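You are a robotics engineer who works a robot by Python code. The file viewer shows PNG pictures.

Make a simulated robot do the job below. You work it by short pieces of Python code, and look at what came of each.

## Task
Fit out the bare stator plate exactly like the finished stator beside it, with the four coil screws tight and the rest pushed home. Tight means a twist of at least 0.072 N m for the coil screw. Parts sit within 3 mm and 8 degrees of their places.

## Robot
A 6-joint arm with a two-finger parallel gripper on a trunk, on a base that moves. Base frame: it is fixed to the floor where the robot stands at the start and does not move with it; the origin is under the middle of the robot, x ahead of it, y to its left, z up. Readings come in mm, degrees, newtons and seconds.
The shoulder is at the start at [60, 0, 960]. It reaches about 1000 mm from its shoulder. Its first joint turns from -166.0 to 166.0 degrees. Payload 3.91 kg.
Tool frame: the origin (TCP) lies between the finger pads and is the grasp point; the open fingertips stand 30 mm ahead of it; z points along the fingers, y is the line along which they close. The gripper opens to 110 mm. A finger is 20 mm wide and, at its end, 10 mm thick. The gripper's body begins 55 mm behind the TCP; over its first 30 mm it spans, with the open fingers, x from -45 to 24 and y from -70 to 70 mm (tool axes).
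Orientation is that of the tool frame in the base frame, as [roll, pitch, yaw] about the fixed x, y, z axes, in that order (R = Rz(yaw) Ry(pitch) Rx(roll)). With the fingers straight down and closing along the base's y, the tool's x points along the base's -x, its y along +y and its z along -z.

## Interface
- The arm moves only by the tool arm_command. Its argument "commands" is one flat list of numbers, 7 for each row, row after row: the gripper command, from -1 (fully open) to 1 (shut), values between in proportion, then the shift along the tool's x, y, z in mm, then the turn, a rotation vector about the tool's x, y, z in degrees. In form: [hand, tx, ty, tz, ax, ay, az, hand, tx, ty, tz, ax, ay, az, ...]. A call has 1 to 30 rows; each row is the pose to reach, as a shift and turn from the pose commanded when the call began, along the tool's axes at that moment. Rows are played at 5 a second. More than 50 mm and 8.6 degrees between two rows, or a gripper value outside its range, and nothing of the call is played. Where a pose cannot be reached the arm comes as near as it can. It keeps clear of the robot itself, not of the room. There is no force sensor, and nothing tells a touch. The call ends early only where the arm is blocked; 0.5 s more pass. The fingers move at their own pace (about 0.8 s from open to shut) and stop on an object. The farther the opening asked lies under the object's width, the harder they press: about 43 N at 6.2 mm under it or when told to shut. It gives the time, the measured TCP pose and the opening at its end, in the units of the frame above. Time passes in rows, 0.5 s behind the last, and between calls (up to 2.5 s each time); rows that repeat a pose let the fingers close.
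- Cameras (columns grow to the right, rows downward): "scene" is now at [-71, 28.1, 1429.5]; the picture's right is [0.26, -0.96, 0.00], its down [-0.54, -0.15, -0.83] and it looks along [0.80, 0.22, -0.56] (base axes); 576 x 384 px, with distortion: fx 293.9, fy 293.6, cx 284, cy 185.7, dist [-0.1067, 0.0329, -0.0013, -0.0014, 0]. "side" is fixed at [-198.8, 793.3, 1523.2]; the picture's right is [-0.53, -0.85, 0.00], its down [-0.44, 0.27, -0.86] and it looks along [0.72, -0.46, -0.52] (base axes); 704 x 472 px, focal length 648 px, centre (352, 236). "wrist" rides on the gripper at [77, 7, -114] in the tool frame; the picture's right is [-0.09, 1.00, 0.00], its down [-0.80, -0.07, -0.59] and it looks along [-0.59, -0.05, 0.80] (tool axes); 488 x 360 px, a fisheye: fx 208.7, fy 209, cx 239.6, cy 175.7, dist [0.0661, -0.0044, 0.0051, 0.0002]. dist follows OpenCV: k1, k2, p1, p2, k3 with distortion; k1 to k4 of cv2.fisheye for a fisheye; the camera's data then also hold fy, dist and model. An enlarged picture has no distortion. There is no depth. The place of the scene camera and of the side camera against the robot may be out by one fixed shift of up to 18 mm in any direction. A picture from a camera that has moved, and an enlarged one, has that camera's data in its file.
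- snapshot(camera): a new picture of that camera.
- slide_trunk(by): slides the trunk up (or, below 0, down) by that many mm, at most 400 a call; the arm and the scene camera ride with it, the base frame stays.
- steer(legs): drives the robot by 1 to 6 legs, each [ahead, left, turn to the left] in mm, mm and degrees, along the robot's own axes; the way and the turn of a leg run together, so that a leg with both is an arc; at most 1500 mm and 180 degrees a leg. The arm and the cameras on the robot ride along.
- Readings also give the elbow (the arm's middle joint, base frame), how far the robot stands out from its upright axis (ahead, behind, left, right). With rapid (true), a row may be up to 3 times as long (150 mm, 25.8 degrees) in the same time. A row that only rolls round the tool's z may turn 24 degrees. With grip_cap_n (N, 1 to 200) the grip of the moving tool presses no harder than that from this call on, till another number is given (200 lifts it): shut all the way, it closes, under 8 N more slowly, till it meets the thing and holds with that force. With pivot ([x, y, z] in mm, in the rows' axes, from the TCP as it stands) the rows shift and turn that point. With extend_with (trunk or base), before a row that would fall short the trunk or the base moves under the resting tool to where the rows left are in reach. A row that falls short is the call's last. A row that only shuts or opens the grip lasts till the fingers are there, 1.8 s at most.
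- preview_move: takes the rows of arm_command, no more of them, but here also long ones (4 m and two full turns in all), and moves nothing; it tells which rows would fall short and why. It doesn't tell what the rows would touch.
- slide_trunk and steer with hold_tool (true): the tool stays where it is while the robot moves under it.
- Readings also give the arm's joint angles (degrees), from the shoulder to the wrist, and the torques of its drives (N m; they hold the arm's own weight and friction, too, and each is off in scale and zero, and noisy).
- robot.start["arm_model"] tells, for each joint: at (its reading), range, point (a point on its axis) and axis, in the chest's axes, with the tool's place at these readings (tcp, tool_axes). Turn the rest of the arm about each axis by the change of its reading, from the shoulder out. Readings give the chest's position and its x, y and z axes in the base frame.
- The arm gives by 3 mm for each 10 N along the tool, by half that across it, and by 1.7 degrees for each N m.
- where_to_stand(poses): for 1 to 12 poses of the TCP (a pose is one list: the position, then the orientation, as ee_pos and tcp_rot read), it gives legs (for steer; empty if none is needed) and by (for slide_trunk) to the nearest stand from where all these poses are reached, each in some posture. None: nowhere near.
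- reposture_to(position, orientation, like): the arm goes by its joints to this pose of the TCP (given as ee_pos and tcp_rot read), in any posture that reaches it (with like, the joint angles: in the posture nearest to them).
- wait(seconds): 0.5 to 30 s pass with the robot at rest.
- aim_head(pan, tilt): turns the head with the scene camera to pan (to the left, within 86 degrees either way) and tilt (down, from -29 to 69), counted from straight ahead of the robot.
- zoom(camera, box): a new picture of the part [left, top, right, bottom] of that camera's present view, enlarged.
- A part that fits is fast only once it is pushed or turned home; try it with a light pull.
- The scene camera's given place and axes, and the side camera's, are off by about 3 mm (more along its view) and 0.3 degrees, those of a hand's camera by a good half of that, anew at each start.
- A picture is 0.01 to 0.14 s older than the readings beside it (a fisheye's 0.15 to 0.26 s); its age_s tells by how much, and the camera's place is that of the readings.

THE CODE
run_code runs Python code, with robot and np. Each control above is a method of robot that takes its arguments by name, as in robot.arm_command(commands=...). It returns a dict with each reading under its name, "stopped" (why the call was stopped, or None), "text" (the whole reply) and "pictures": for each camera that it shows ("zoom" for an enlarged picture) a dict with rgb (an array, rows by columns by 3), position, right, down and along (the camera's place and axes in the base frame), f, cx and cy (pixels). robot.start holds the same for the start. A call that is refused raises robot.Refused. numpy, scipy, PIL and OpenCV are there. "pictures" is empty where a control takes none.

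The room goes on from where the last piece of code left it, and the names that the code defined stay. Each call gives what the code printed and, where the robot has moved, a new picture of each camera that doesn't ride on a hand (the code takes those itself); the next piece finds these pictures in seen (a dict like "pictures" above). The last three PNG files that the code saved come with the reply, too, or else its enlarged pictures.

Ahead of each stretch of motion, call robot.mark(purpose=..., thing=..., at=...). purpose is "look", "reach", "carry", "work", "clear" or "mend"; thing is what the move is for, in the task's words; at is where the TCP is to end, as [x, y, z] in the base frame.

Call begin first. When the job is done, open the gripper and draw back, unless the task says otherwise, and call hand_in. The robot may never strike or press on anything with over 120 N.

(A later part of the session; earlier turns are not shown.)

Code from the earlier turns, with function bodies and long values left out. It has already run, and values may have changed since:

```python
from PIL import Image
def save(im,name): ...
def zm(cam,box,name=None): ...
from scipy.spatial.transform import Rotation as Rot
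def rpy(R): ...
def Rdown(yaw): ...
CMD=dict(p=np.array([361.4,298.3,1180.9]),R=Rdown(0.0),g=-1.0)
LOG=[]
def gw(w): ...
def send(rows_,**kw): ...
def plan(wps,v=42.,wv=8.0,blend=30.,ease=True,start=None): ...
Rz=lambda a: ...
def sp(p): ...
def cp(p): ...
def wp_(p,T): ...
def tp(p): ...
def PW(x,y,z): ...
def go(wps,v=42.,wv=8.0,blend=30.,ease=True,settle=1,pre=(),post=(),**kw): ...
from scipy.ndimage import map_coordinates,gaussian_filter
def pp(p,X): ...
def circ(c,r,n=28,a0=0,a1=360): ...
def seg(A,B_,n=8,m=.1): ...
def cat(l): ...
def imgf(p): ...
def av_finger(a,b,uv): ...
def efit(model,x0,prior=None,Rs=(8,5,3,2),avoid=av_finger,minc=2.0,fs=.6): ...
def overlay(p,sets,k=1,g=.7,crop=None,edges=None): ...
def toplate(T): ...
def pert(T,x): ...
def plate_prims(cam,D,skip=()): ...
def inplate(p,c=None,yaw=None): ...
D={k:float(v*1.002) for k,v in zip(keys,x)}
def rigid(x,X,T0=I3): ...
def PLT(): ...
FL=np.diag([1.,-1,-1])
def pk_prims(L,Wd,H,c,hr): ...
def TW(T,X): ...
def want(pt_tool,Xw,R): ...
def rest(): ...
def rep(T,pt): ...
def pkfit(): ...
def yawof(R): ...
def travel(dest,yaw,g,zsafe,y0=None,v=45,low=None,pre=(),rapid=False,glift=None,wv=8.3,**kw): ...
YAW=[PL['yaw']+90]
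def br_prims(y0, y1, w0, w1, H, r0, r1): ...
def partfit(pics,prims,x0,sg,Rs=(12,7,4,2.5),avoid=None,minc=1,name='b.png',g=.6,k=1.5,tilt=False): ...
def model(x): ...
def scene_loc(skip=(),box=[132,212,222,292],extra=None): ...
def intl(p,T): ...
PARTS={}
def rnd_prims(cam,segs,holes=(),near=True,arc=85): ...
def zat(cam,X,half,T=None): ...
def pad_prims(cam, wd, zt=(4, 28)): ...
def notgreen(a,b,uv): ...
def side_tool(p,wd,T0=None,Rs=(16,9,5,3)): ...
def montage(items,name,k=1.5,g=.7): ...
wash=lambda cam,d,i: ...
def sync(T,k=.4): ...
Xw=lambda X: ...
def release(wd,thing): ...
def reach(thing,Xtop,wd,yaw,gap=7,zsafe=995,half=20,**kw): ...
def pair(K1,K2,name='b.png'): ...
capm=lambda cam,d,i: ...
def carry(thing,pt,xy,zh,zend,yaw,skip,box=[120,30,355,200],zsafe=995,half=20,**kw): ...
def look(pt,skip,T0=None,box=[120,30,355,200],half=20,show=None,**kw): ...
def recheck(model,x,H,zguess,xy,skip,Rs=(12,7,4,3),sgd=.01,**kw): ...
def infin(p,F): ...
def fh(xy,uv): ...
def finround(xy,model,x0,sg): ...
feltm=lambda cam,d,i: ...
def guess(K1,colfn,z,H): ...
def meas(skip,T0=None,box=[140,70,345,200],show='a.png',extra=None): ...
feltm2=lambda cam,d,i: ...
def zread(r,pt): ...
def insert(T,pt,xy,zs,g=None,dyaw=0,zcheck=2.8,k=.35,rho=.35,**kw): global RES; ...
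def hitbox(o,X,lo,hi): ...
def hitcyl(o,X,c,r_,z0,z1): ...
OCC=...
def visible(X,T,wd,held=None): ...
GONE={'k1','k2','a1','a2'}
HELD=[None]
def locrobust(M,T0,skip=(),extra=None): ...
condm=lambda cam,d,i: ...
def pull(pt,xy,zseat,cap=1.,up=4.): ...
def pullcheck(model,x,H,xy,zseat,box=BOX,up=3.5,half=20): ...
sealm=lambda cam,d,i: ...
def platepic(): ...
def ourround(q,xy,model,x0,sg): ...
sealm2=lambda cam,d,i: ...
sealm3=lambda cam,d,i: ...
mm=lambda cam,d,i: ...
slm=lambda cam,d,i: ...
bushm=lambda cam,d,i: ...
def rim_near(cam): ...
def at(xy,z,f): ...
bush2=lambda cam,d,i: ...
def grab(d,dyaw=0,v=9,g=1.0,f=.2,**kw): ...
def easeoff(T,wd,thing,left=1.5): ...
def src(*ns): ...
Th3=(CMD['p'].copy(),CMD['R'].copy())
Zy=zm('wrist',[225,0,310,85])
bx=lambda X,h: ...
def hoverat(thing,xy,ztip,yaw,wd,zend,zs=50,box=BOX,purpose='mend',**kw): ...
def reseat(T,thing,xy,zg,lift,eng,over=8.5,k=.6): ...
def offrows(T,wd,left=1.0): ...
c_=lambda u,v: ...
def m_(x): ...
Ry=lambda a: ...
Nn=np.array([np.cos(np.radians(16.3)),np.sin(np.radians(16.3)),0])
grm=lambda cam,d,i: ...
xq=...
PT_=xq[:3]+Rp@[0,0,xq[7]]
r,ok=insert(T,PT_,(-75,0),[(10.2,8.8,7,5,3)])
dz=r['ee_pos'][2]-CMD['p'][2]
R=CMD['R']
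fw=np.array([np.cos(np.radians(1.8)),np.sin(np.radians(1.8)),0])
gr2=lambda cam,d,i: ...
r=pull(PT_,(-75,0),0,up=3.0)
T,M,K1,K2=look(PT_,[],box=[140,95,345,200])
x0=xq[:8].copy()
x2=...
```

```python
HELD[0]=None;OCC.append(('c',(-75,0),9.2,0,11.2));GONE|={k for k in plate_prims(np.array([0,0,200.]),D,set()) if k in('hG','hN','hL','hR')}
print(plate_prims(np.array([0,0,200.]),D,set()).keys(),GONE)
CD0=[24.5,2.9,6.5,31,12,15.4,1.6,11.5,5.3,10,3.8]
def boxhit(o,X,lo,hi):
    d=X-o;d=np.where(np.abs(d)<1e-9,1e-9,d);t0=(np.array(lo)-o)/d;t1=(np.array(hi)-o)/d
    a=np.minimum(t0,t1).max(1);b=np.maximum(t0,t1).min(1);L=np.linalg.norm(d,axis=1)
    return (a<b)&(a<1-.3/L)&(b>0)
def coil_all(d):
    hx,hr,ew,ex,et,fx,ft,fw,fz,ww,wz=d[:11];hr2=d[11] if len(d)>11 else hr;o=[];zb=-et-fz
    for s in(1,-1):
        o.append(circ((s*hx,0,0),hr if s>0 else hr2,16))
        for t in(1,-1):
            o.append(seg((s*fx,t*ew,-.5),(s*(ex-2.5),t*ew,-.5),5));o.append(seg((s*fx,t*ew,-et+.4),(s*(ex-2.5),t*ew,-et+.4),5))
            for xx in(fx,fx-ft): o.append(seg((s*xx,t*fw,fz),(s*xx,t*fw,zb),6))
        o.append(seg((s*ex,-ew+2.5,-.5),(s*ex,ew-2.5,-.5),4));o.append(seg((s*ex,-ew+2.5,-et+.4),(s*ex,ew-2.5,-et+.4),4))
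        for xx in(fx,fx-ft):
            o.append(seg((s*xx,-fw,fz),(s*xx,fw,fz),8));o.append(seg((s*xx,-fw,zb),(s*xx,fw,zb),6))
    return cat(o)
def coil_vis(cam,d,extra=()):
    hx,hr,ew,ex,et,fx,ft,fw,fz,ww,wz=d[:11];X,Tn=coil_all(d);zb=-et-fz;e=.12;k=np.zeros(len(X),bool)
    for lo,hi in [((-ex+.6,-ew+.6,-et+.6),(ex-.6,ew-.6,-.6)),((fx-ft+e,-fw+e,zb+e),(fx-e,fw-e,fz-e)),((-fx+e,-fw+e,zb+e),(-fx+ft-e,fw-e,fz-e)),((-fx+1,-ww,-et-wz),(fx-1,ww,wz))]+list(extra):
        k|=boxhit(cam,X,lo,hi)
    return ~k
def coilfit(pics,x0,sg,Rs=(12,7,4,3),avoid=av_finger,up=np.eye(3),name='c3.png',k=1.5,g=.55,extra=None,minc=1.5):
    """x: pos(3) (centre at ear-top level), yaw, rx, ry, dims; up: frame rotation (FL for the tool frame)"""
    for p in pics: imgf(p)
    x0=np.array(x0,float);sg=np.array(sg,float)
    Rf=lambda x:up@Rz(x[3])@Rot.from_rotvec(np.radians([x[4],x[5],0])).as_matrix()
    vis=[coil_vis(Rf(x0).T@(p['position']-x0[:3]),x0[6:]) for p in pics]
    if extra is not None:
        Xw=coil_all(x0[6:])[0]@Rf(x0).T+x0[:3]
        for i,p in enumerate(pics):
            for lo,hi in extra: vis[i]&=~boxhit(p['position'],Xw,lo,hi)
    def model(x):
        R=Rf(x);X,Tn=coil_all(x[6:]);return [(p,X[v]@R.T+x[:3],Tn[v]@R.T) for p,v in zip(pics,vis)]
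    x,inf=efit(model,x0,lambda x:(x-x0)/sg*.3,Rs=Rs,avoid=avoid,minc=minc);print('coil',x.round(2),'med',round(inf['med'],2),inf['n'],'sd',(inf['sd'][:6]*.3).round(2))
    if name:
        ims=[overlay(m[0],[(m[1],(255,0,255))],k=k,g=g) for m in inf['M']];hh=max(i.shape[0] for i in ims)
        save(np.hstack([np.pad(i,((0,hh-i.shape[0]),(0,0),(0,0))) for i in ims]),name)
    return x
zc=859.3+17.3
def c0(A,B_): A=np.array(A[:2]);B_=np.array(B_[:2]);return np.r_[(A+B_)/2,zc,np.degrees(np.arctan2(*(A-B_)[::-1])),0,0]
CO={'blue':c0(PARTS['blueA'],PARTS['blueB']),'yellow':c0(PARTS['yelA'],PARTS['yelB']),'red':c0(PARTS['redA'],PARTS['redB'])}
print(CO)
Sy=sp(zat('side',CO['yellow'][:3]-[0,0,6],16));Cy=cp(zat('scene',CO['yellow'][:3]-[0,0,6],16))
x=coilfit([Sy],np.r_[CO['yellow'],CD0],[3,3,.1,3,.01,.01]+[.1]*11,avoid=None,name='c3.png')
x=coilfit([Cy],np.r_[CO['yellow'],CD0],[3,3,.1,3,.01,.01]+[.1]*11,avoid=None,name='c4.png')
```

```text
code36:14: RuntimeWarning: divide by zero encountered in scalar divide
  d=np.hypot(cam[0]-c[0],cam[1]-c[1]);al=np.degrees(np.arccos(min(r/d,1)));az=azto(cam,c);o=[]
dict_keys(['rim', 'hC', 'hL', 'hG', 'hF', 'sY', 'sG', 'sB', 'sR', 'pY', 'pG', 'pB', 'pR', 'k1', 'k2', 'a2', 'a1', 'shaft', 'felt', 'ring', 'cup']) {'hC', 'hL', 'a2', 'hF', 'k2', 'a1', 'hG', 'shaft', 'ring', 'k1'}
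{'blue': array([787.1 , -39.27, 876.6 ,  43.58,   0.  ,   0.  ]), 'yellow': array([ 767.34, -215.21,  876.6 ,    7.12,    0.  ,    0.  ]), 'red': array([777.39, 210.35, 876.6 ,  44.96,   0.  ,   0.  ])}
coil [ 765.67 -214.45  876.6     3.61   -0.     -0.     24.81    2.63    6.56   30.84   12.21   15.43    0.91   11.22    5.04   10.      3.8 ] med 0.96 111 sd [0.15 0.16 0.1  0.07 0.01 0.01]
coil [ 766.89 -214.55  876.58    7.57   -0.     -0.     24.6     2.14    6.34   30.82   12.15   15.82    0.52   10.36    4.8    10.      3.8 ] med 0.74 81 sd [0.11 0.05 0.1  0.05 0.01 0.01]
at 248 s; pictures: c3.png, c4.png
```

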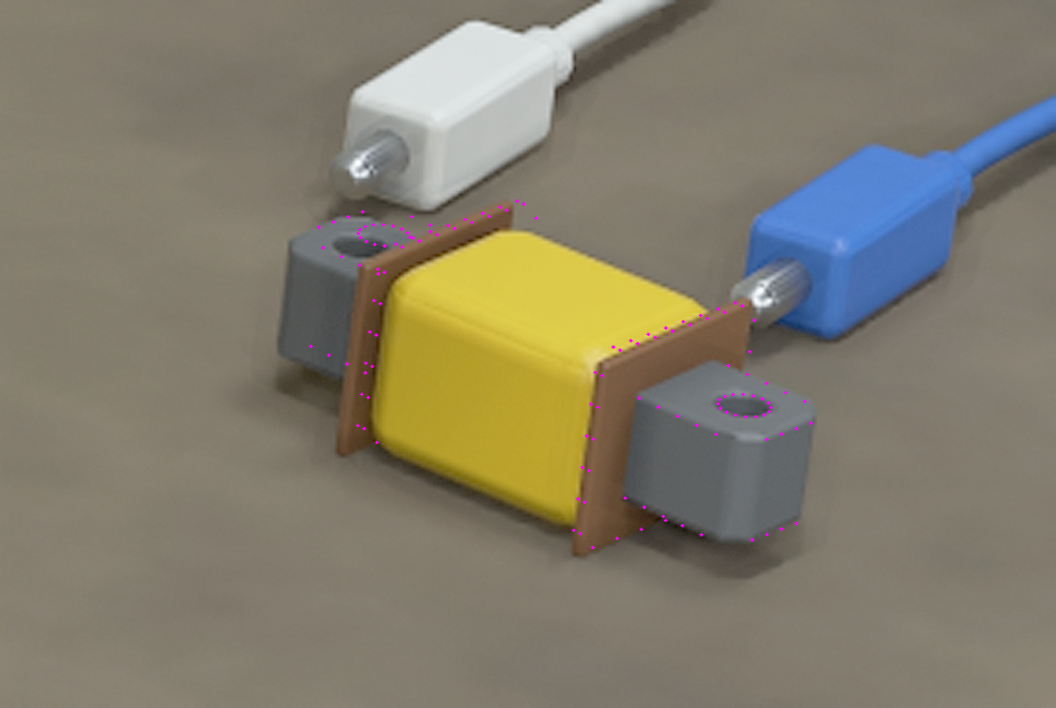

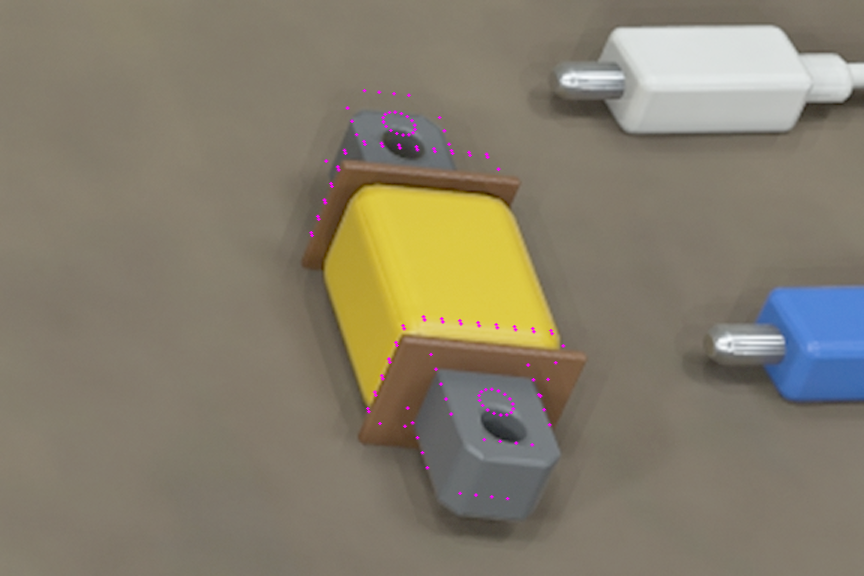

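```python
def gfield(p,s=2.0):
    im=gaussian_filter(np.log(p['rgb'].astype(np.float32)+12),(1,1,0));gx=np.gradient(im,axis=1);gy=np.gradient(im,axis=0)
    J=[(gx*gx).sum(2),(gx*gy).sum(2),(gy*gy).sum(2)];m=np.sqrt(J[0]+J[2])+1e-6;w=np.minimum(m,.05)/m**2
    return [gaussian_filter(j*w,s) for j in J]
def escore(p,G,X,Tn):
    uv=pp(p,X);t=pp(p,X+Tn*.5)-uv;t/=np.linalg.norm(t,axis=1)[:,None]+1e-9;c=[uv[:,1]-.5,uv[:,0]-.5]
    a,b,cc=[map_coordinates(g,c,order=0,mode='constant') for g in G];nx,ny=-t[:,1],t[:,0]
    return ((a*nx*nx+2*b*nx*ny+cc*ny*ny)-.5*(a+cc)).sum()
def coilsearch(pics,x0,rx=5,ry=5,rz=0,ryaw=8,st=.7,syaw=2,up=np.eye(3),extra=None):
    x0=np.array(x0,float);Gs=[gfield(p) for p in pics];best=(-1e9,);X,Tn=coil_all(x0[6:])
    for dyaw in np.arange(-ryaw,ryaw+.01,syaw):
        R=up@Rz(x0[3]+dyaw);vs=[coil_vis(R.T@(p['position']-x0[:3]),x0[6:]) for p in pics];XR=X@R.T;TR=Tn@R.T
        if extra is not None:
            for i,p in enumerate(pics):
                for lo,hi in extra: vs[i]&=~boxhit(p['position'],XR+x0[:3],lo,hi)
        for dx in np.arange(-rx,rx+.01,st):
            for dy in np.arange(-ry,ry+.01,st):
                for dz in np.arange(-rz,rz+.01,st):
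                    c=x0[:3]+[dx,dy,dz];s=sum(escore(p,G,XR[v]+c,TR[v]) for p,G,v in zip(pics,Gs,vs))
                    if s>best[0]: best=(s,np.r_[c,x0[3]+dyaw,x0[4:]])
    return best[1]
CD0=[24.5,2.9,6.5,31,12,15.4,1.2,11.5,5.3,10,3.8]
x=coilsearch([Sy],np.r_[CO['yellow'],CD0]);xs=coilfit([Sy],x,[3,3,.1,3,.01,.01]+[.2]*11,avoid=None,Rs=(5,3,2),name='c3.png')
x=coilsearch([Cy],np.r_[CO['yellow'],CD0],7,5);xc=coilfit([Cy],x,[3,3,.1,3,.01,.01]+[.2]*11,avoid=None,Rs=(5,3,2),name='c4.png')
q=wp_(Zy,(Th3[0]+[-2.5,-2.5,1.7],Th3[1]));x=coilsearch([q],xs,6,6,3,2,1.0);xw=coilfit([q],x,[3,3,3,3,.01,.01]+[.02]+[.3]*10,avoid=None,Rs=(7,4,3,2),name='c5.png',k=2)
```

```text
coil [ 765.5  -212.57  876.59    8.58   -0.      0.     24.49    2.75    6.7    30.72   12.22   15.24    1.48   10.7     5.22   10.      3.8 ] med 0.38 116 sd [0.15 0.16 0.1  0.05 0.01 0.01]
coil [ 762.88 -214.86  876.6     8.05   -0.      0.     24.57    2.73    6.27   30.46   12.38   15.36    0.82   12.02    4.87   10.      3.8 ] med 0.3 125 sd [0.1  0.04 0.1  0.03 0.01 0.01]
coil [ 764.54 -214.85  875.83    8.3    -0.      0.     24.5     2.86    6.21   30.03   12.44   15.      1.36   10.04    4.98   10.      3.8 ] med 0.38 107 sd [0.01 0.02 0.15 0.02 0.01 0.01]
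at 248 s; pictures: c3.png, c4.png, c5.png
```

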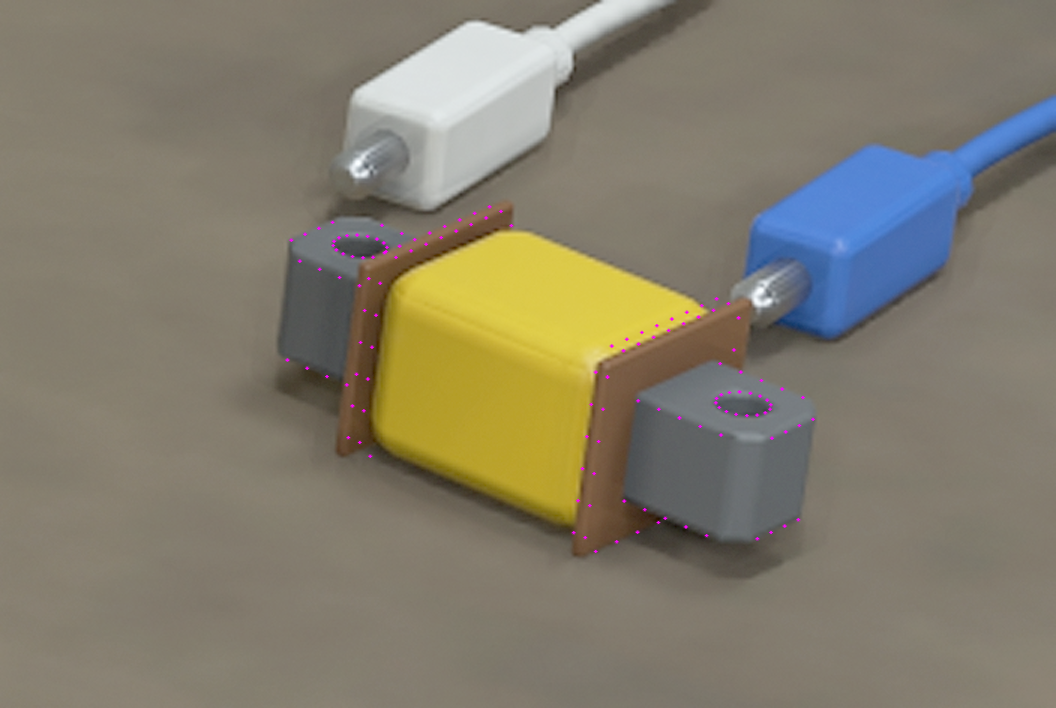

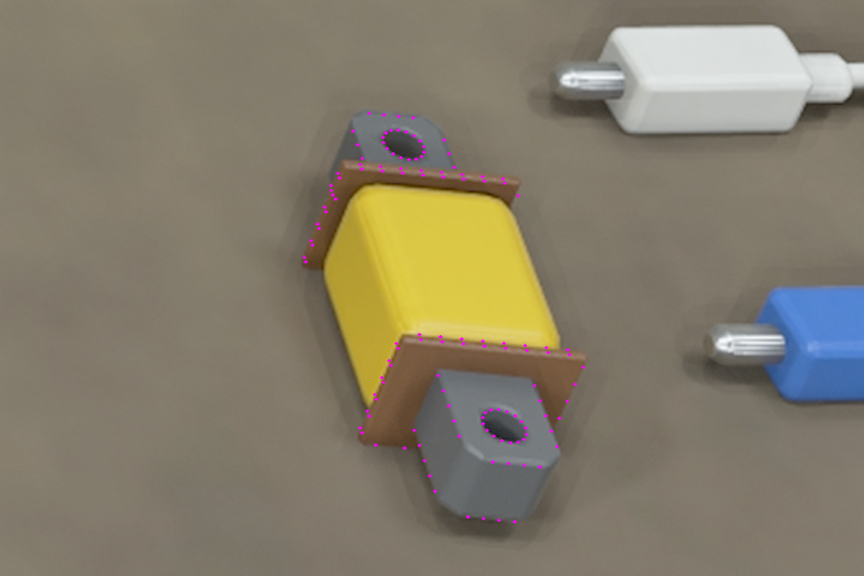

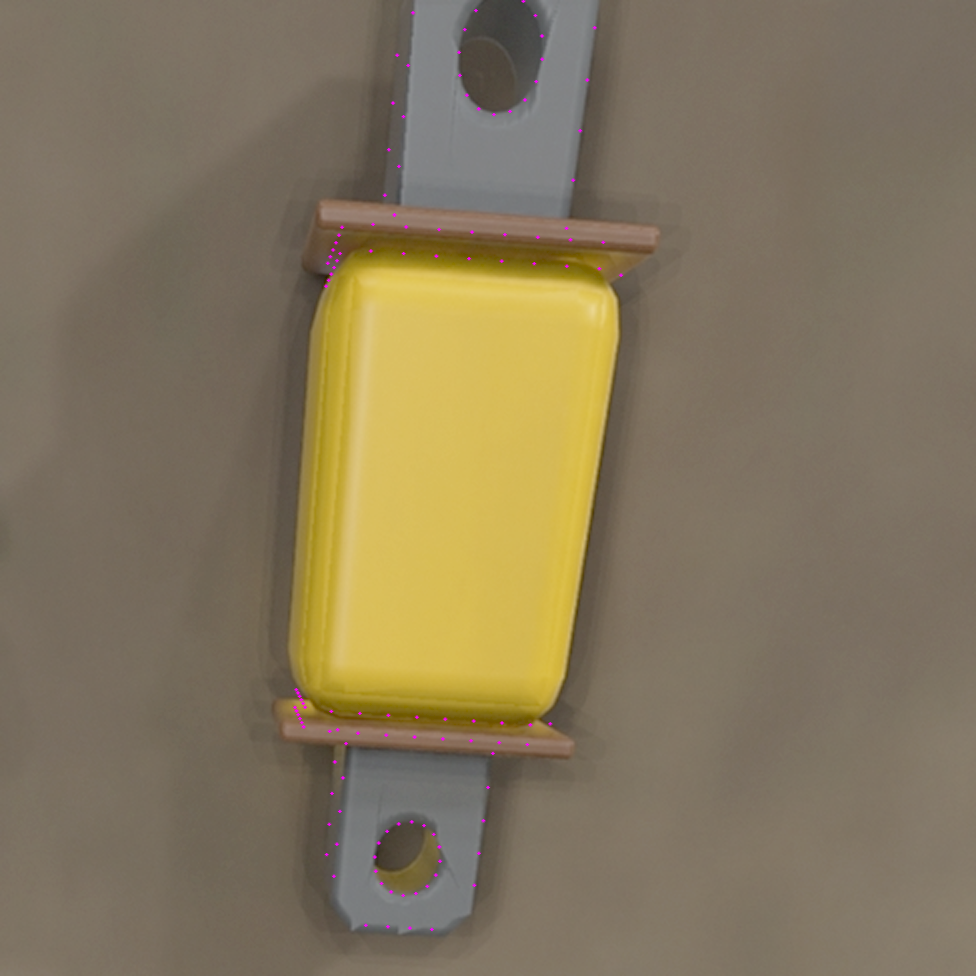

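```python
d1=np.array([24.5,2.8,6.3,30.4,12.3,16.1,1.2,11.6,5.1,10,3.8])
pics3=[Sy,Cy,q];xs0=[xs,xc,xw];vis=[coil_vis(Rz(x[3]).T@(p['position']-x[:3]),d1) for p,x in zip(pics3,xs0)]
def m_(v):
    X,Tn=coil_all(np.r_[v[12:21],10,3.8]);o=[]
    for i,p in enumerate(pics3):
        R=Rz(v[4*i+3]);o.append((p,X[vis[i]]@R.T+v[4*i:4*i+3],Tn[vis[i]]@R.T))
    return o
v0=np.r_[xs[:4],xc[:4],xw[:4],d1[:9]]
v,inf=efit(m_,v0,lambda v:(v-v0)/np.r_[[3,3,.1,3]*2,3,3,3,3,.02,[.3]*8]*.3,Rs=(5,4,3,2),avoid=None,minc=1.5);print(v.round(2),inf['med'])
CD=np.r_[v[12:21],10,3.8]
ims=[overlay(m[0],[(m[1],(255,0,255))],k=720/m[0]['rgb'].shape[0],g=.55) for m in inf['M']];save(np.hstack([ims[0][:,200:900],ims[1][:,300:800],ims[2][:,150:550]]),'c3.png')
CO['green']=np.r_[955,-497,zc,-25,0,0];outs=[]
for n,(rx,ry,ryaw) in dict(red=(5,5,8),blue=(5,5,8),green=(10,10,20)).items():
    for cam,f in (('side',sp),('scene',cp)):
        if n=='red' and cam=='scene': continue
        p=f(zat(cam,CO[n][:3]-[0,0,6],18));print(n,cam)
        x=coilsearch([p],np.r_[CO[n],CD],rx,ry,0,ryaw,1.0 if n=='green' else .7,3);x=coilfit([p],x,[3,3,.1,3,.01,.01]+[.01]*11,avoid=None,Rs=(5,3,2),name='c4.png',k=400/p['rgb'].shape[0])
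        outs.append(np.array(Image.open('c4.png'))[:,100:500]);CO[n+cam]=x[:6]
save(np.hstack([o[:400] for o in outs]),'c4.png')
```

```text
[ 765.31 -212.35  876.62    8.33  762.91 -214.82  876.57    7.95  764.34 -214.97  876.71    8.19   24.51    2.79    6.14   30.45   12.41   15.79
    1.08   11.91    4.57] 0.3658325929580899
red side
coil [772.67 207.59 876.59  54.04  -0.     0.    24.51   2.79   6.14  30.45  12.41  15.79   1.08  11.91   4.57  10.     3.8 ] med 0.42 14 sd [0.58 0.41 0.1  0.25 0.01 0.01]
blue side
coil [785.18 -36.93 876.61  43.11   0.     0.    24.51   2.78   6.14  30.45  12.42  15.79   1.09  11.91   4.57  10.     3.8 ] med 0.58 70 sd [0.15 0.14 0.1  0.1  0.01 0.01]
blue scene
coil [783.26 -39.03 876.66  43.45   0.    -0.    24.52   2.78   6.14  30.46  12.42  15.8    1.09  11.9    4.58  10.     3.8 ] med 0.43 133 sd [0.1  0.01 0.1  0.04 0.01 0.01]
green side
coil [ 962.43 -493.83  876.57  -47.97   -0.      0.     24.51    2.79    6.14   30.45   12.41   15.79    1.08   11.9     4.57   10.      3.8 ] med 0.56 93 sd [0.18 0.2  0.1  0.05 0.01 0.01]
green scene
coil [ 960.7  -497.14  876.61  -44.92   -0.      0.     24.51    2.79    6.14   30.45   12.41   15.79    1.08   11.91    4.57   10.      3.8 ] med 0.62 79 sd [0.13 0.09 0.1  0.06 0.01 0.01]
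at 248 s; pictures: c3.png, c4.png
```

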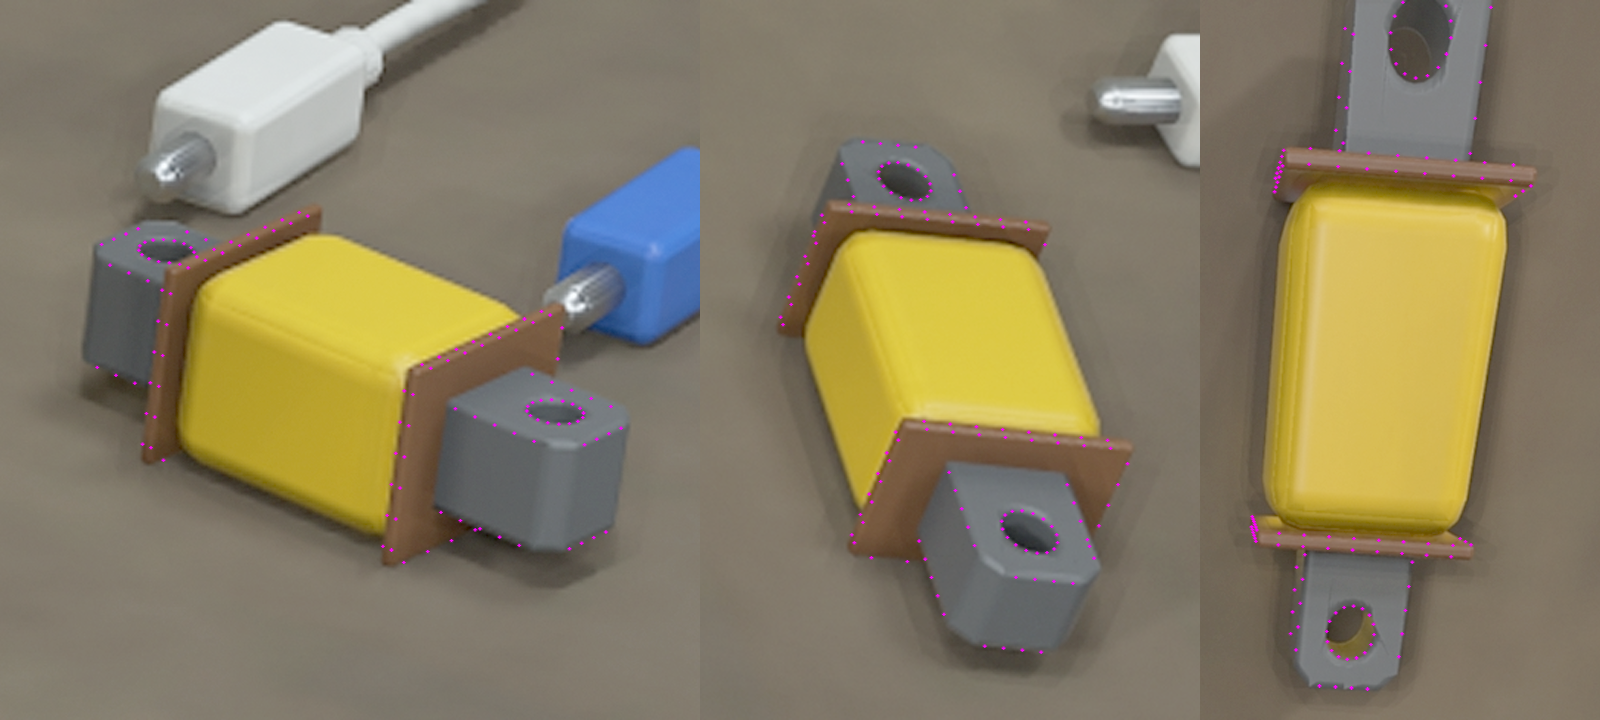

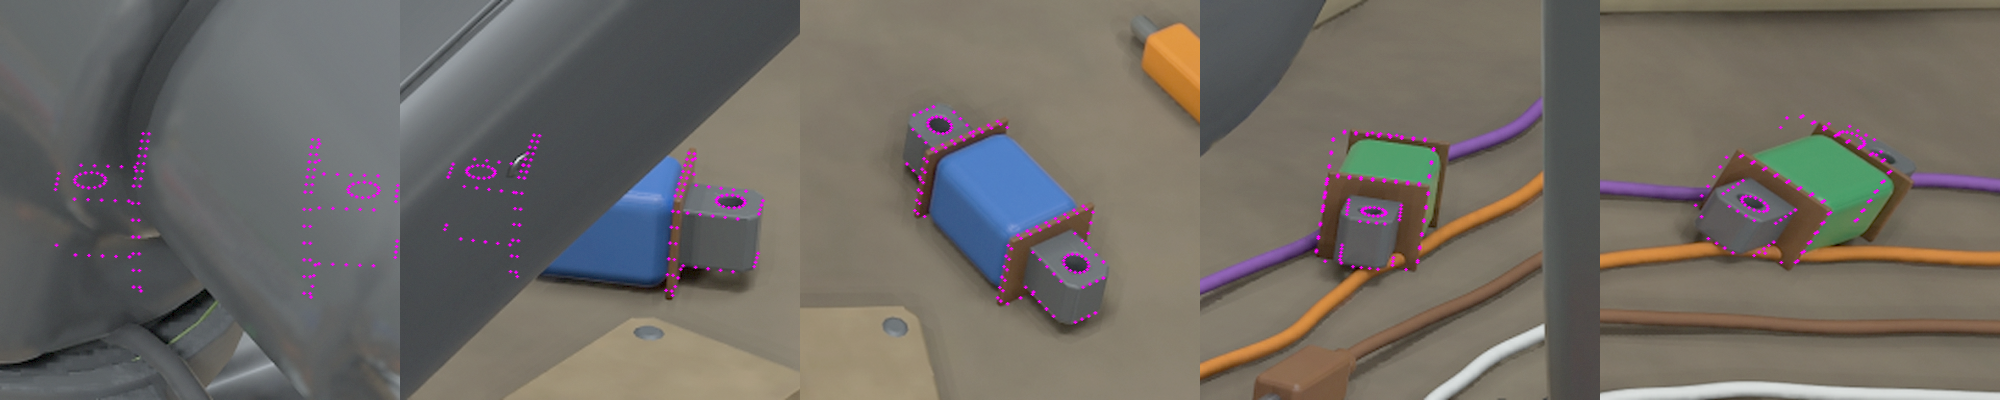

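```python
def coilpt(th,deep):
    s,c=np.sin(np.radians(th)),np.cos(np.radians(th))
    return np.array([s,0,c])*(10*s+30*c-deep)+np.array([c,0,-s])*(-25*s)
def coil_reach(name,X,yaw,th,deep=11,wd=34,zsafe=995,bias=(1,1.5,0),back=0,pre=(),**kw):
    R=Rdown(yaw)@Ry(-th);fin=np.array(X[:3])-R@coilpt(th,deep)+bias;hov=fin+[0,0,deep+4.6+6]
    robot.mark(purpose='reach',thing=name+' coil',at=list(fin))
    a=CMD['p'].copy();a[2]=zsafe;b=hov-Nn*back;b[2]=zsafe-10
    r=go([(a,None,None),(b,R,gw(wd)),(hov,None,None)],v=45,wv=8.3,blend=35,settle=0,pre=pre,**kw);YAW[0]=yaw;r=rest()
    K1=zm('wrist',[195,70,290,165]);K2=zat('side',np.array(X[:3]),22);return r,K1,K2
FING=lambda w:[((-10,w/2,-60),(10,w/2+10,30)),((-10,-w/2-10,-60),(10,-w/2,30)),((-10,w/2,-60),(10,w/2+15,5)),((-10,-w/2-15,-60),(10,-w/2,5))]
r=release(25,'grommet')
r,K1,K2=coil_reach('red',[775.5,210.5,zc],45,12,back=15)
pair(K1,K2,'c3.png')
```

```text
t 249.0 cmd [561.04 402.2  945.32] err [ 1.56 -0.9  -1.22] rot [0.02 0.08 0.09] w 25.2 q [-81.7, 28.6, 0.0, 97.9, -29.9, 52.9, 97.9] 
t 252.3 cmd [772.82 208.32 918.62] err [-1.42 -1.82  0.08] rot [-0.21 -0.21 -0.16] w 33.4 q [-37.3, 27.9, 0.0, 95.6, 2.1, 44.4, -9.1]
at 253 s; pictures: scene, side, c3.png
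```

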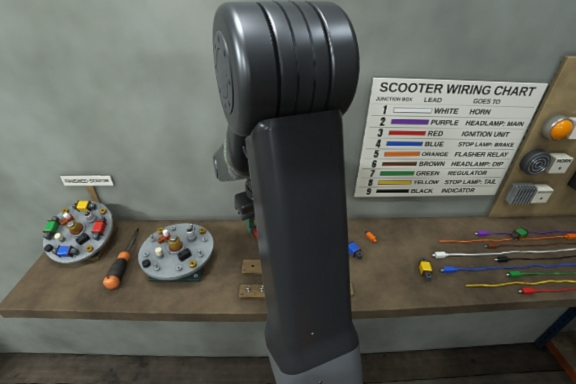

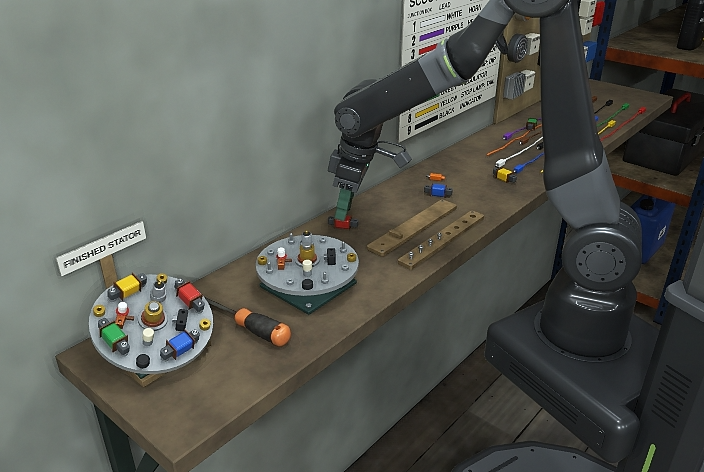

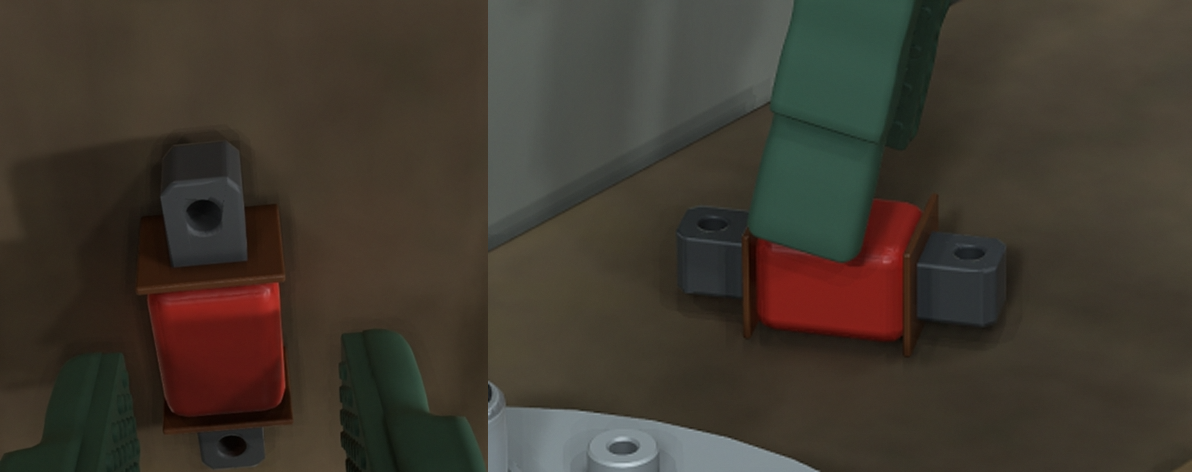

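```python
def coil_intool(K1,th,dz,w,rx=4,ry=4,rz=3,ryaw=4,x0=None,name='c3.png',st=1.0,syaw=2,sg=None):
    q=tp(K1);up=Ry(th)@FL;dn=Ry(th)@[0,0,1]
    x0=np.r_[coilpt(th,11)+dn*dz,0,0,0,CD] if x0 is None else x0
    x=coilsearch([q],x0,rx,ry,rz,ryaw,st,syaw,up=up,extra=FING(w))
    return coilfit([q],x,(sg or [3,3,3,3,.15,.15])+[.02]*11,up=up,Rs=(6,4,3,2),extra=FING(w),name=name,k=1.8)
xc_=coil_intool(K1,12,21.6,33.4)
Tr=(np.array(r['ee_pos']),CMD['R']);print('world',TW(Tr,xc_[:3]))
q=sp(K2);x=coilsearch([q],np.r_[775.5,210.5,zc,45,0,0,CD],4,4,0,4);x=coilfit([q],x,[3,3,.1,3,.01,.01]+[.01]*11,Rs=(5,3,2),name='c4.png',k=1)
```

```text
coil [ 3.69 -2.65 43.01  0.3   0.38  0.08 24.52  2.77  6.21 30.47 12.42 15.79  1.14 11.8   4.6  10.    3.8 ] med 0.29 134 sd [0.06 0.01 0.13 0.02 0.07 0.06]
world [777.05 208.4  875.86]
coil [777.05 210.65 876.59  45.43  -0.    -0.    24.51   2.79   6.15  30.45  12.4   15.8    1.1   11.91   4.57  10.     3.8 ] med 0.55 115 sd [0.15 0.09 0.1  0.05 0.01 0.01]
at 253 s; pictures: c3.png, c4.png
```

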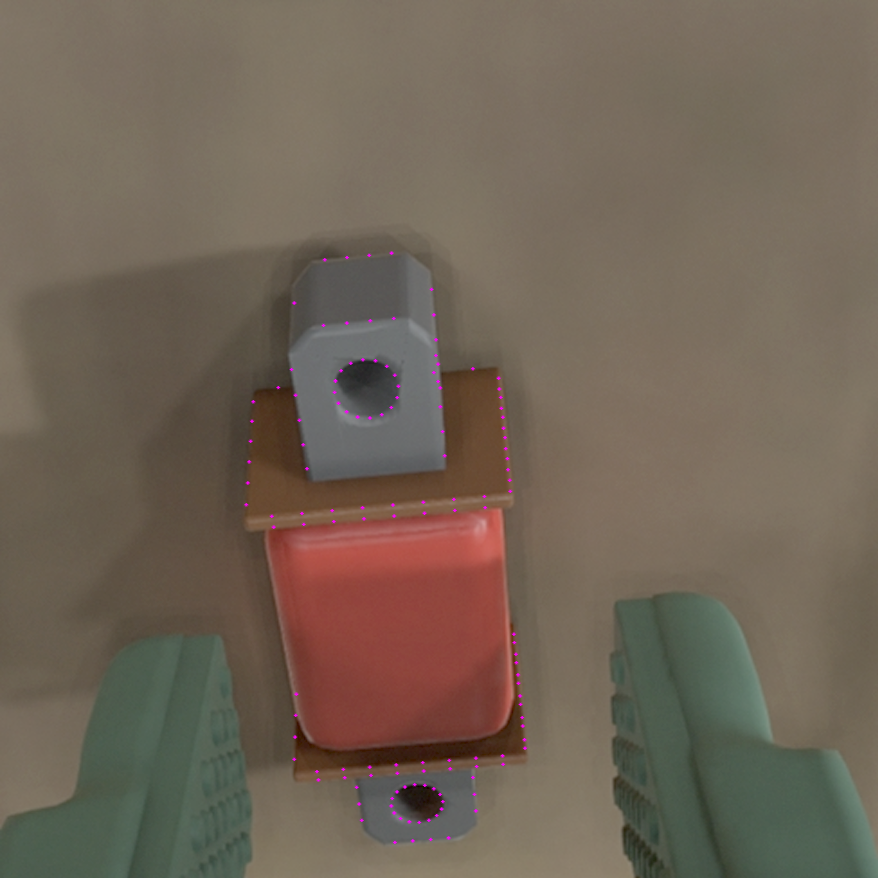

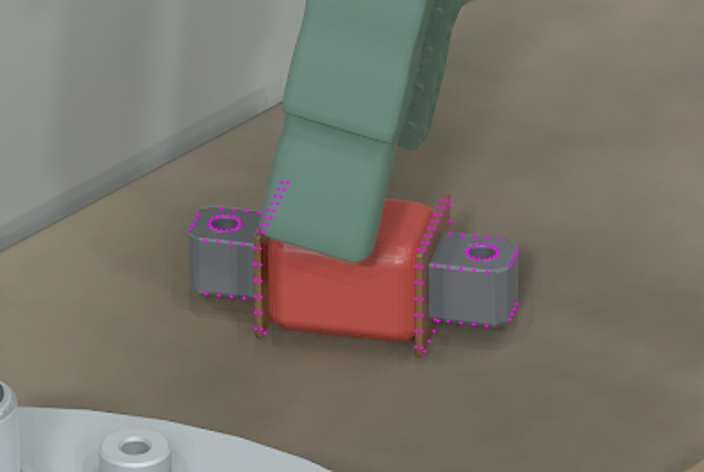

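```python
A_,B__=D['ba'],D['bb']
SEAT={'yellow':((A_,B__),(B__,A_)),'green':((-B__,A_),(-A_,B__)),'blue':((-A_,-B__),(-B__,-A_)),'red':((B__,-A_),(A_,-B__))}
def coil_grab(name,x,th,deep=11):
    dy=x[3];R=Rz(dy)@CMD['R'];tg_=CMD['p']+CMD['R']@x[:3]-R@coilpt(th,deep)
    robot.mark(purpose='reach',thing=name+' coil',at=list(tg_))
    rows_=plan([(CMD['p']+(tg_-CMD['p'])*[1,1,.2],R,None),(tg_,None,None)],v=8,blend=2);YAW[0]+=dy
    return send(rows_+[(1.,tg_,R)],grip_cap_n=200)
def coil_carry(name,yaw,th,deep=11,back=0,zsafe=1000,via=None):
    c=np.mean(SEAT[name],0);R=Rdown(yaw)@Ry(-th);pt=coilpt(th,deep);hov=want(pt,PW(*c,34.5),R)
    robot.mark(purpose='carry',thing=name+' coil',at=list(want(pt,PW(*c,17.7),R)))
    a=CMD['p']-Nn*back;a[2]=zsafe;b=hov.copy();b[2]=zsafe
    r=go([(a,None,None)]+(via or [])+[(b,R,None),(hov,None,None)],v=45,wv=8.3,blend=35,settle=0,pre=[(1.,CMD['p'],CMD['R'])]);YAW[0]=yaw;r=rest()
    return r
def coil_look(name,th,deep=11,x0=None,T0=None,box=[120,50,355,200],search=True):
    pt=coilpt(th,deep);HELD[0]=((-36,-13,8),(36,13,47))
    T,M=meas([],T0=T0,box=box,show='c4.png');K1=zm('wrist',[195,80,290,175]);K2=zat('side',TW(T,pt),22);w=LOG[-1]['r']['gripper_width']
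    up=Ry(th)@FL;pics=[tp(K1),intl(sp(K2),T)];x=np.r_[pt,0,0,0,CD] if x0 is None else x0
    if search: x=coilsearch(pics,x,2.1,.7,2.1,1,.7,1,up=up,extra=FING(w))
    x=coilfit(pics,x,[3,3,3,3,1,1]+[.02]*11,up=up,Rs=(6,4,3,2),extra=FING(w),name='c3.png',k=1.5)
    Rc=up@Rz(x[3])@Rot.from_rotvec(np.radians([x[4],x[5],0])).as_matrix();Pp,Rp=toplate((TW(T,x[:3]),T[1]@Rc))
    H=[Pp+Rp@[s*24.5,0,0] for s in(1,-1)];pin,scr=[np.array(v) for v in SEAT[name]]
    if np.linalg.norm(H[0][:2]-pin)>np.linalg.norm(H[1][:2]-pin): H=H[::-1]
    print('pin end off',(H[0]-[*pin,0]).round(2),'screw end off',(H[1]-[*scr,0]).round(2),'rpy',rpy(Rp))
    return T,x,Rc
r=coil_grab('red',xc_,12)
if 17<r['gripper_width']<21.5 and not r['stopped']:
    r=coil_carry('red',16.8,12,back=10)
    T,xc_,Rc=coil_look('red',12)
```

```text
t 254.7 cmd [774.81 206.53 896.21] err [ 0.99 -0.93 -0.31] rot [-0.14  0.   -0.12] w 21.2 q [-36.7, 30.4, 0.0, 96.3, 2.5, 41.4, -10.3] 
t 257.5 cmd [649.7  304.08 964.26] err [ 0.4  -0.58  0.24] rot [-0.22 -0.28 -0.06] w 21.2 q [-61.3, 21.2, 0.0, 99.0, -11.2, 51.6, 50.8] 
loc d [ 1.08 -0.01 -0.06] [ 0.07 -0.34 -0.01] med 0.44 n 115 sd [0.03 0.03 0.06 0.03 0.03 0.01]
coil [ 0.13  0.01 20.42  0.21  0.25  0.16 24.47  2.86  6.18 30.45 12.4  15.76  1.2  11.87  4.54 10.    3.8 ] med 0.41 173 sd [0.02 0.01 0.02 0.03 0.07 0.03]
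pin end off [ 0.34 -0.24 34.67] screw end off [ 0.22 -0.11 35.1 ] rpy [   0.28    0.5  -134.79]
at 258 s; pictures: scene, side, c4.png, c3.png
```

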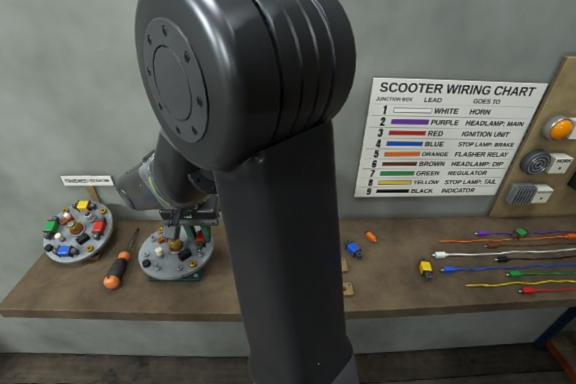

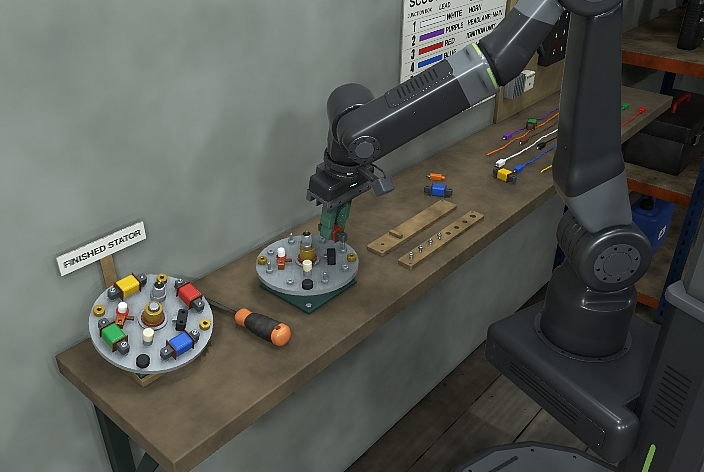

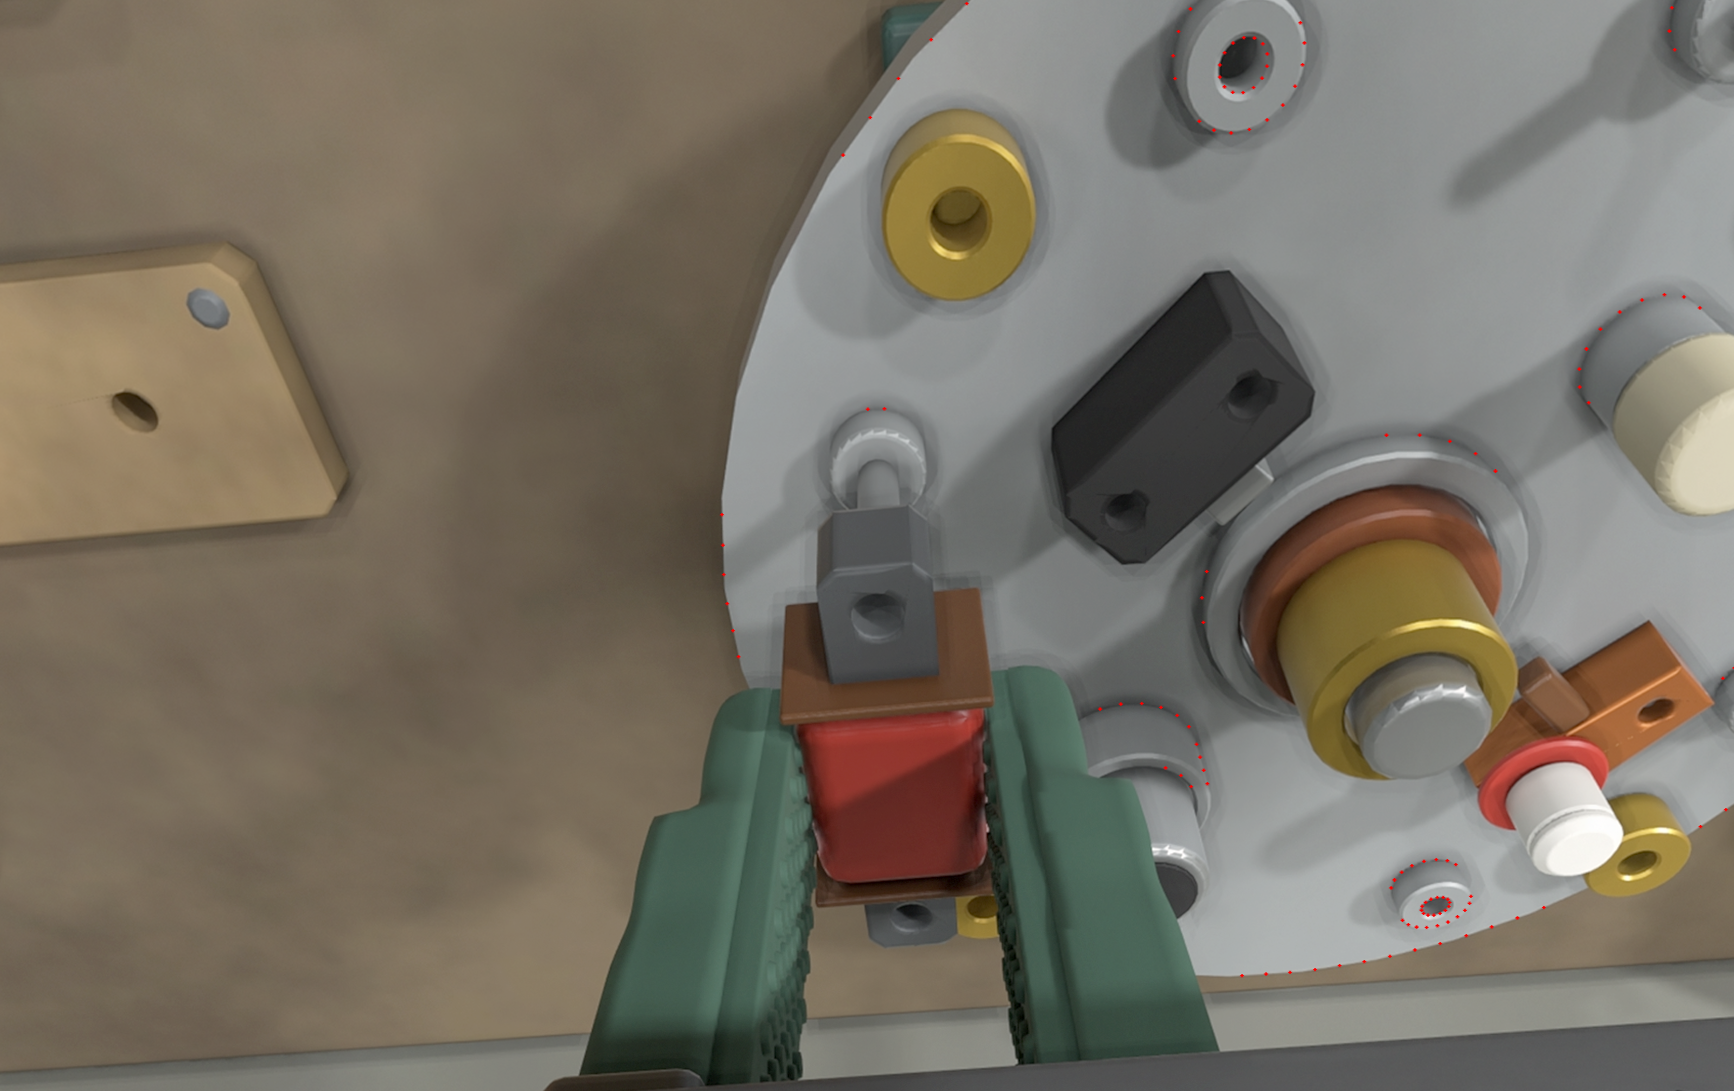

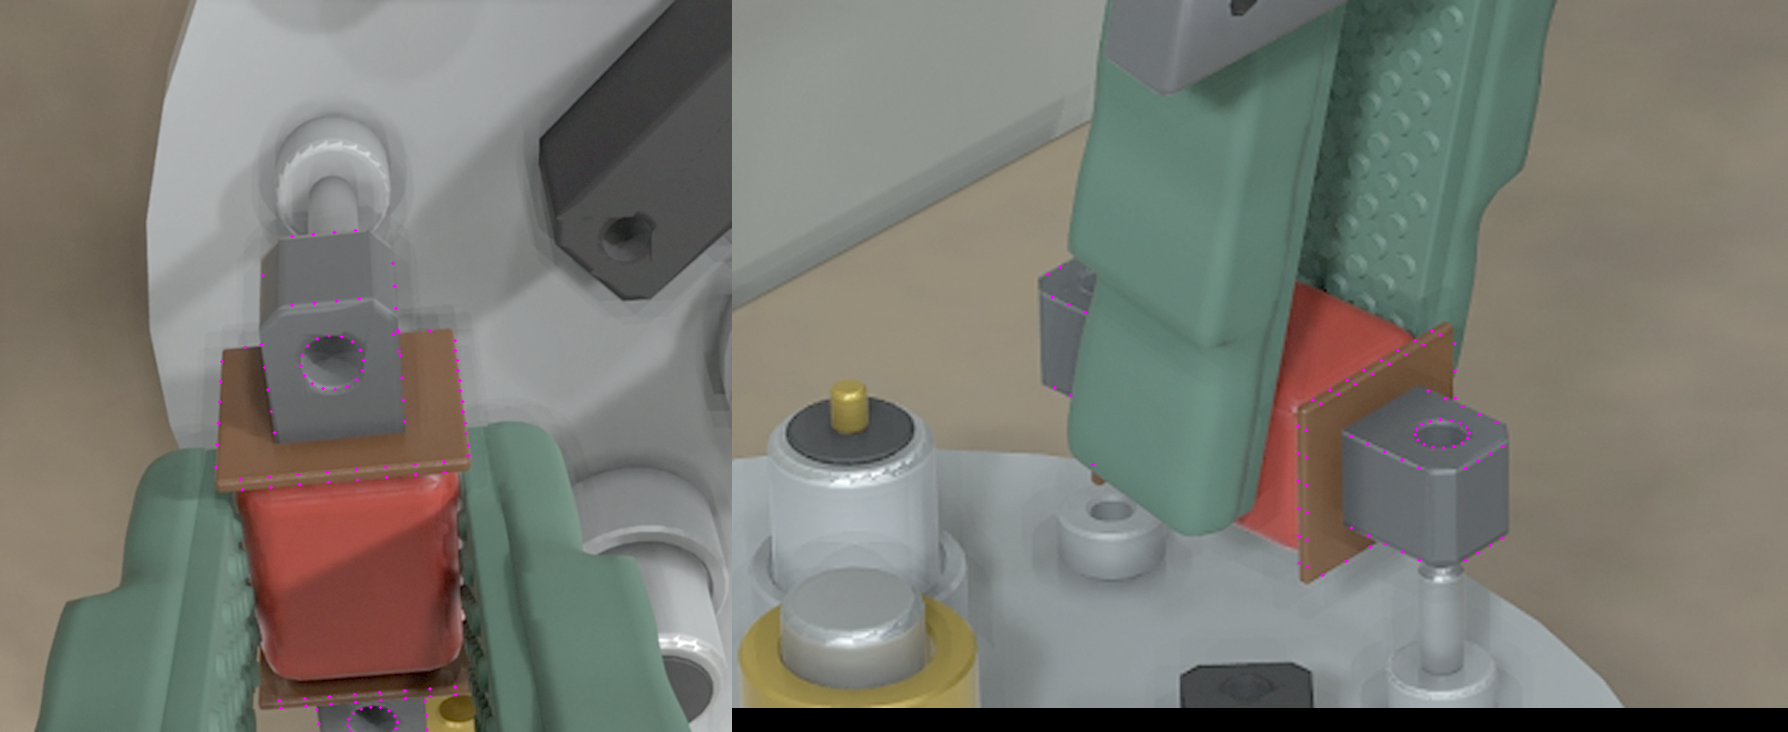

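```python
def coil_insert(name,T,x,Rc,press=4.0):
    pin,scr=[np.array(v,float) for v in SEAT[name]];H=[x[:3]+Rc@[s*24.5,0,0] for s in(1,-1)]
    Hp=[toplate((TW(T,h),T[1]))[0] for h in H];i=int(np.linalg.norm(Hp[1][:2]-pin)<np.linalg.norm(Hp[0][:2]-pin))
    v=Hp[1-i]-Hp[i];w=scr-pin;e=(np.degrees(np.arctan2(w[1],w[0])-np.arctan2(v[1],v[0]))+180)%360-180
    eT=np.degrees(Rot.from_matrix(T[1]@CMD['R'].T).as_rotvec())[2];dy=e+.3*eT;print('yaw err',e,'dy',dy)
    robot.mark(purpose='carry',thing=name+' coil',at=list(want(H[i],PW(*pin,17.8),CMD['R'])))
    r,ok=insert(T,H[i],pin,[(33.5,32.3,30.5,28,25.5),(22,19,17.3,17.8-press)],dyaw=dy,zcheck=3.0);YAW[0]+=dy
    print(r['joint torques']);return r,ok,H[i]
r,ok,ph=coil_insert('red',T,xc_,Rc)
GONE|={'pR','sR'}
T,xc_,Rc=coil_look('red',12,x0=xc_,T0=(want(ph,PW(*SEAT['red'][0],17.8),CMD['R']) if ok else np.array(r['ee_pos']),CMD['R']),search=False)
```

```text
yaw err -0.2111184476075607 dy -0.21486477708744528
offset [ 1.08 -0.01 -0.06] res [ 0.34  0.02 -0.11]
t 259.3 cmd [650.36 304.38 955.05] err [ 0.84 -1.08 -0.55] rot [-0.14 -0.18  0.18] w 21.2 q [-61.3, 22.1, 0.0, 99.7, -11.4, 50.0, 51.2] 
t 260.3 cmd [650.36 304.38 943.35] err [-0.06 -0.28  5.25] rot [-0.08 -0.06 -0.1 ] w 21.2 q [-61.2, 22.8, 0.0, 100.1, -11.4, 49.1, 51.6] 
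[-0.16, -8.65, -0.3, -4.33, -0.17, -0.13, -0.04]
loc d [-0.22 -0.3   0.62] [-0.02 -0.05 -0.26] med 0.43 n 79 sd [0.03 0.03 0.09 0.05 0.04 0.01]
coil [ 0.09  0.02 20.61  0.3   0.13  0.2  24.44  2.82  6.21 30.45 12.42 15.8   1.26 11.86  4.56 10.    3.8 ] med 0.42 173 sd [0.02 0.01 0.02 0.03 0.07 0.04]
pin end off [-0.01 -0.27 18.22] screw end off [ 0.09 -0.36 18.48] rpy [   0.16    0.31 -135.16]
at 260 s; pictures: scene, side, c4.png, c3.png
```

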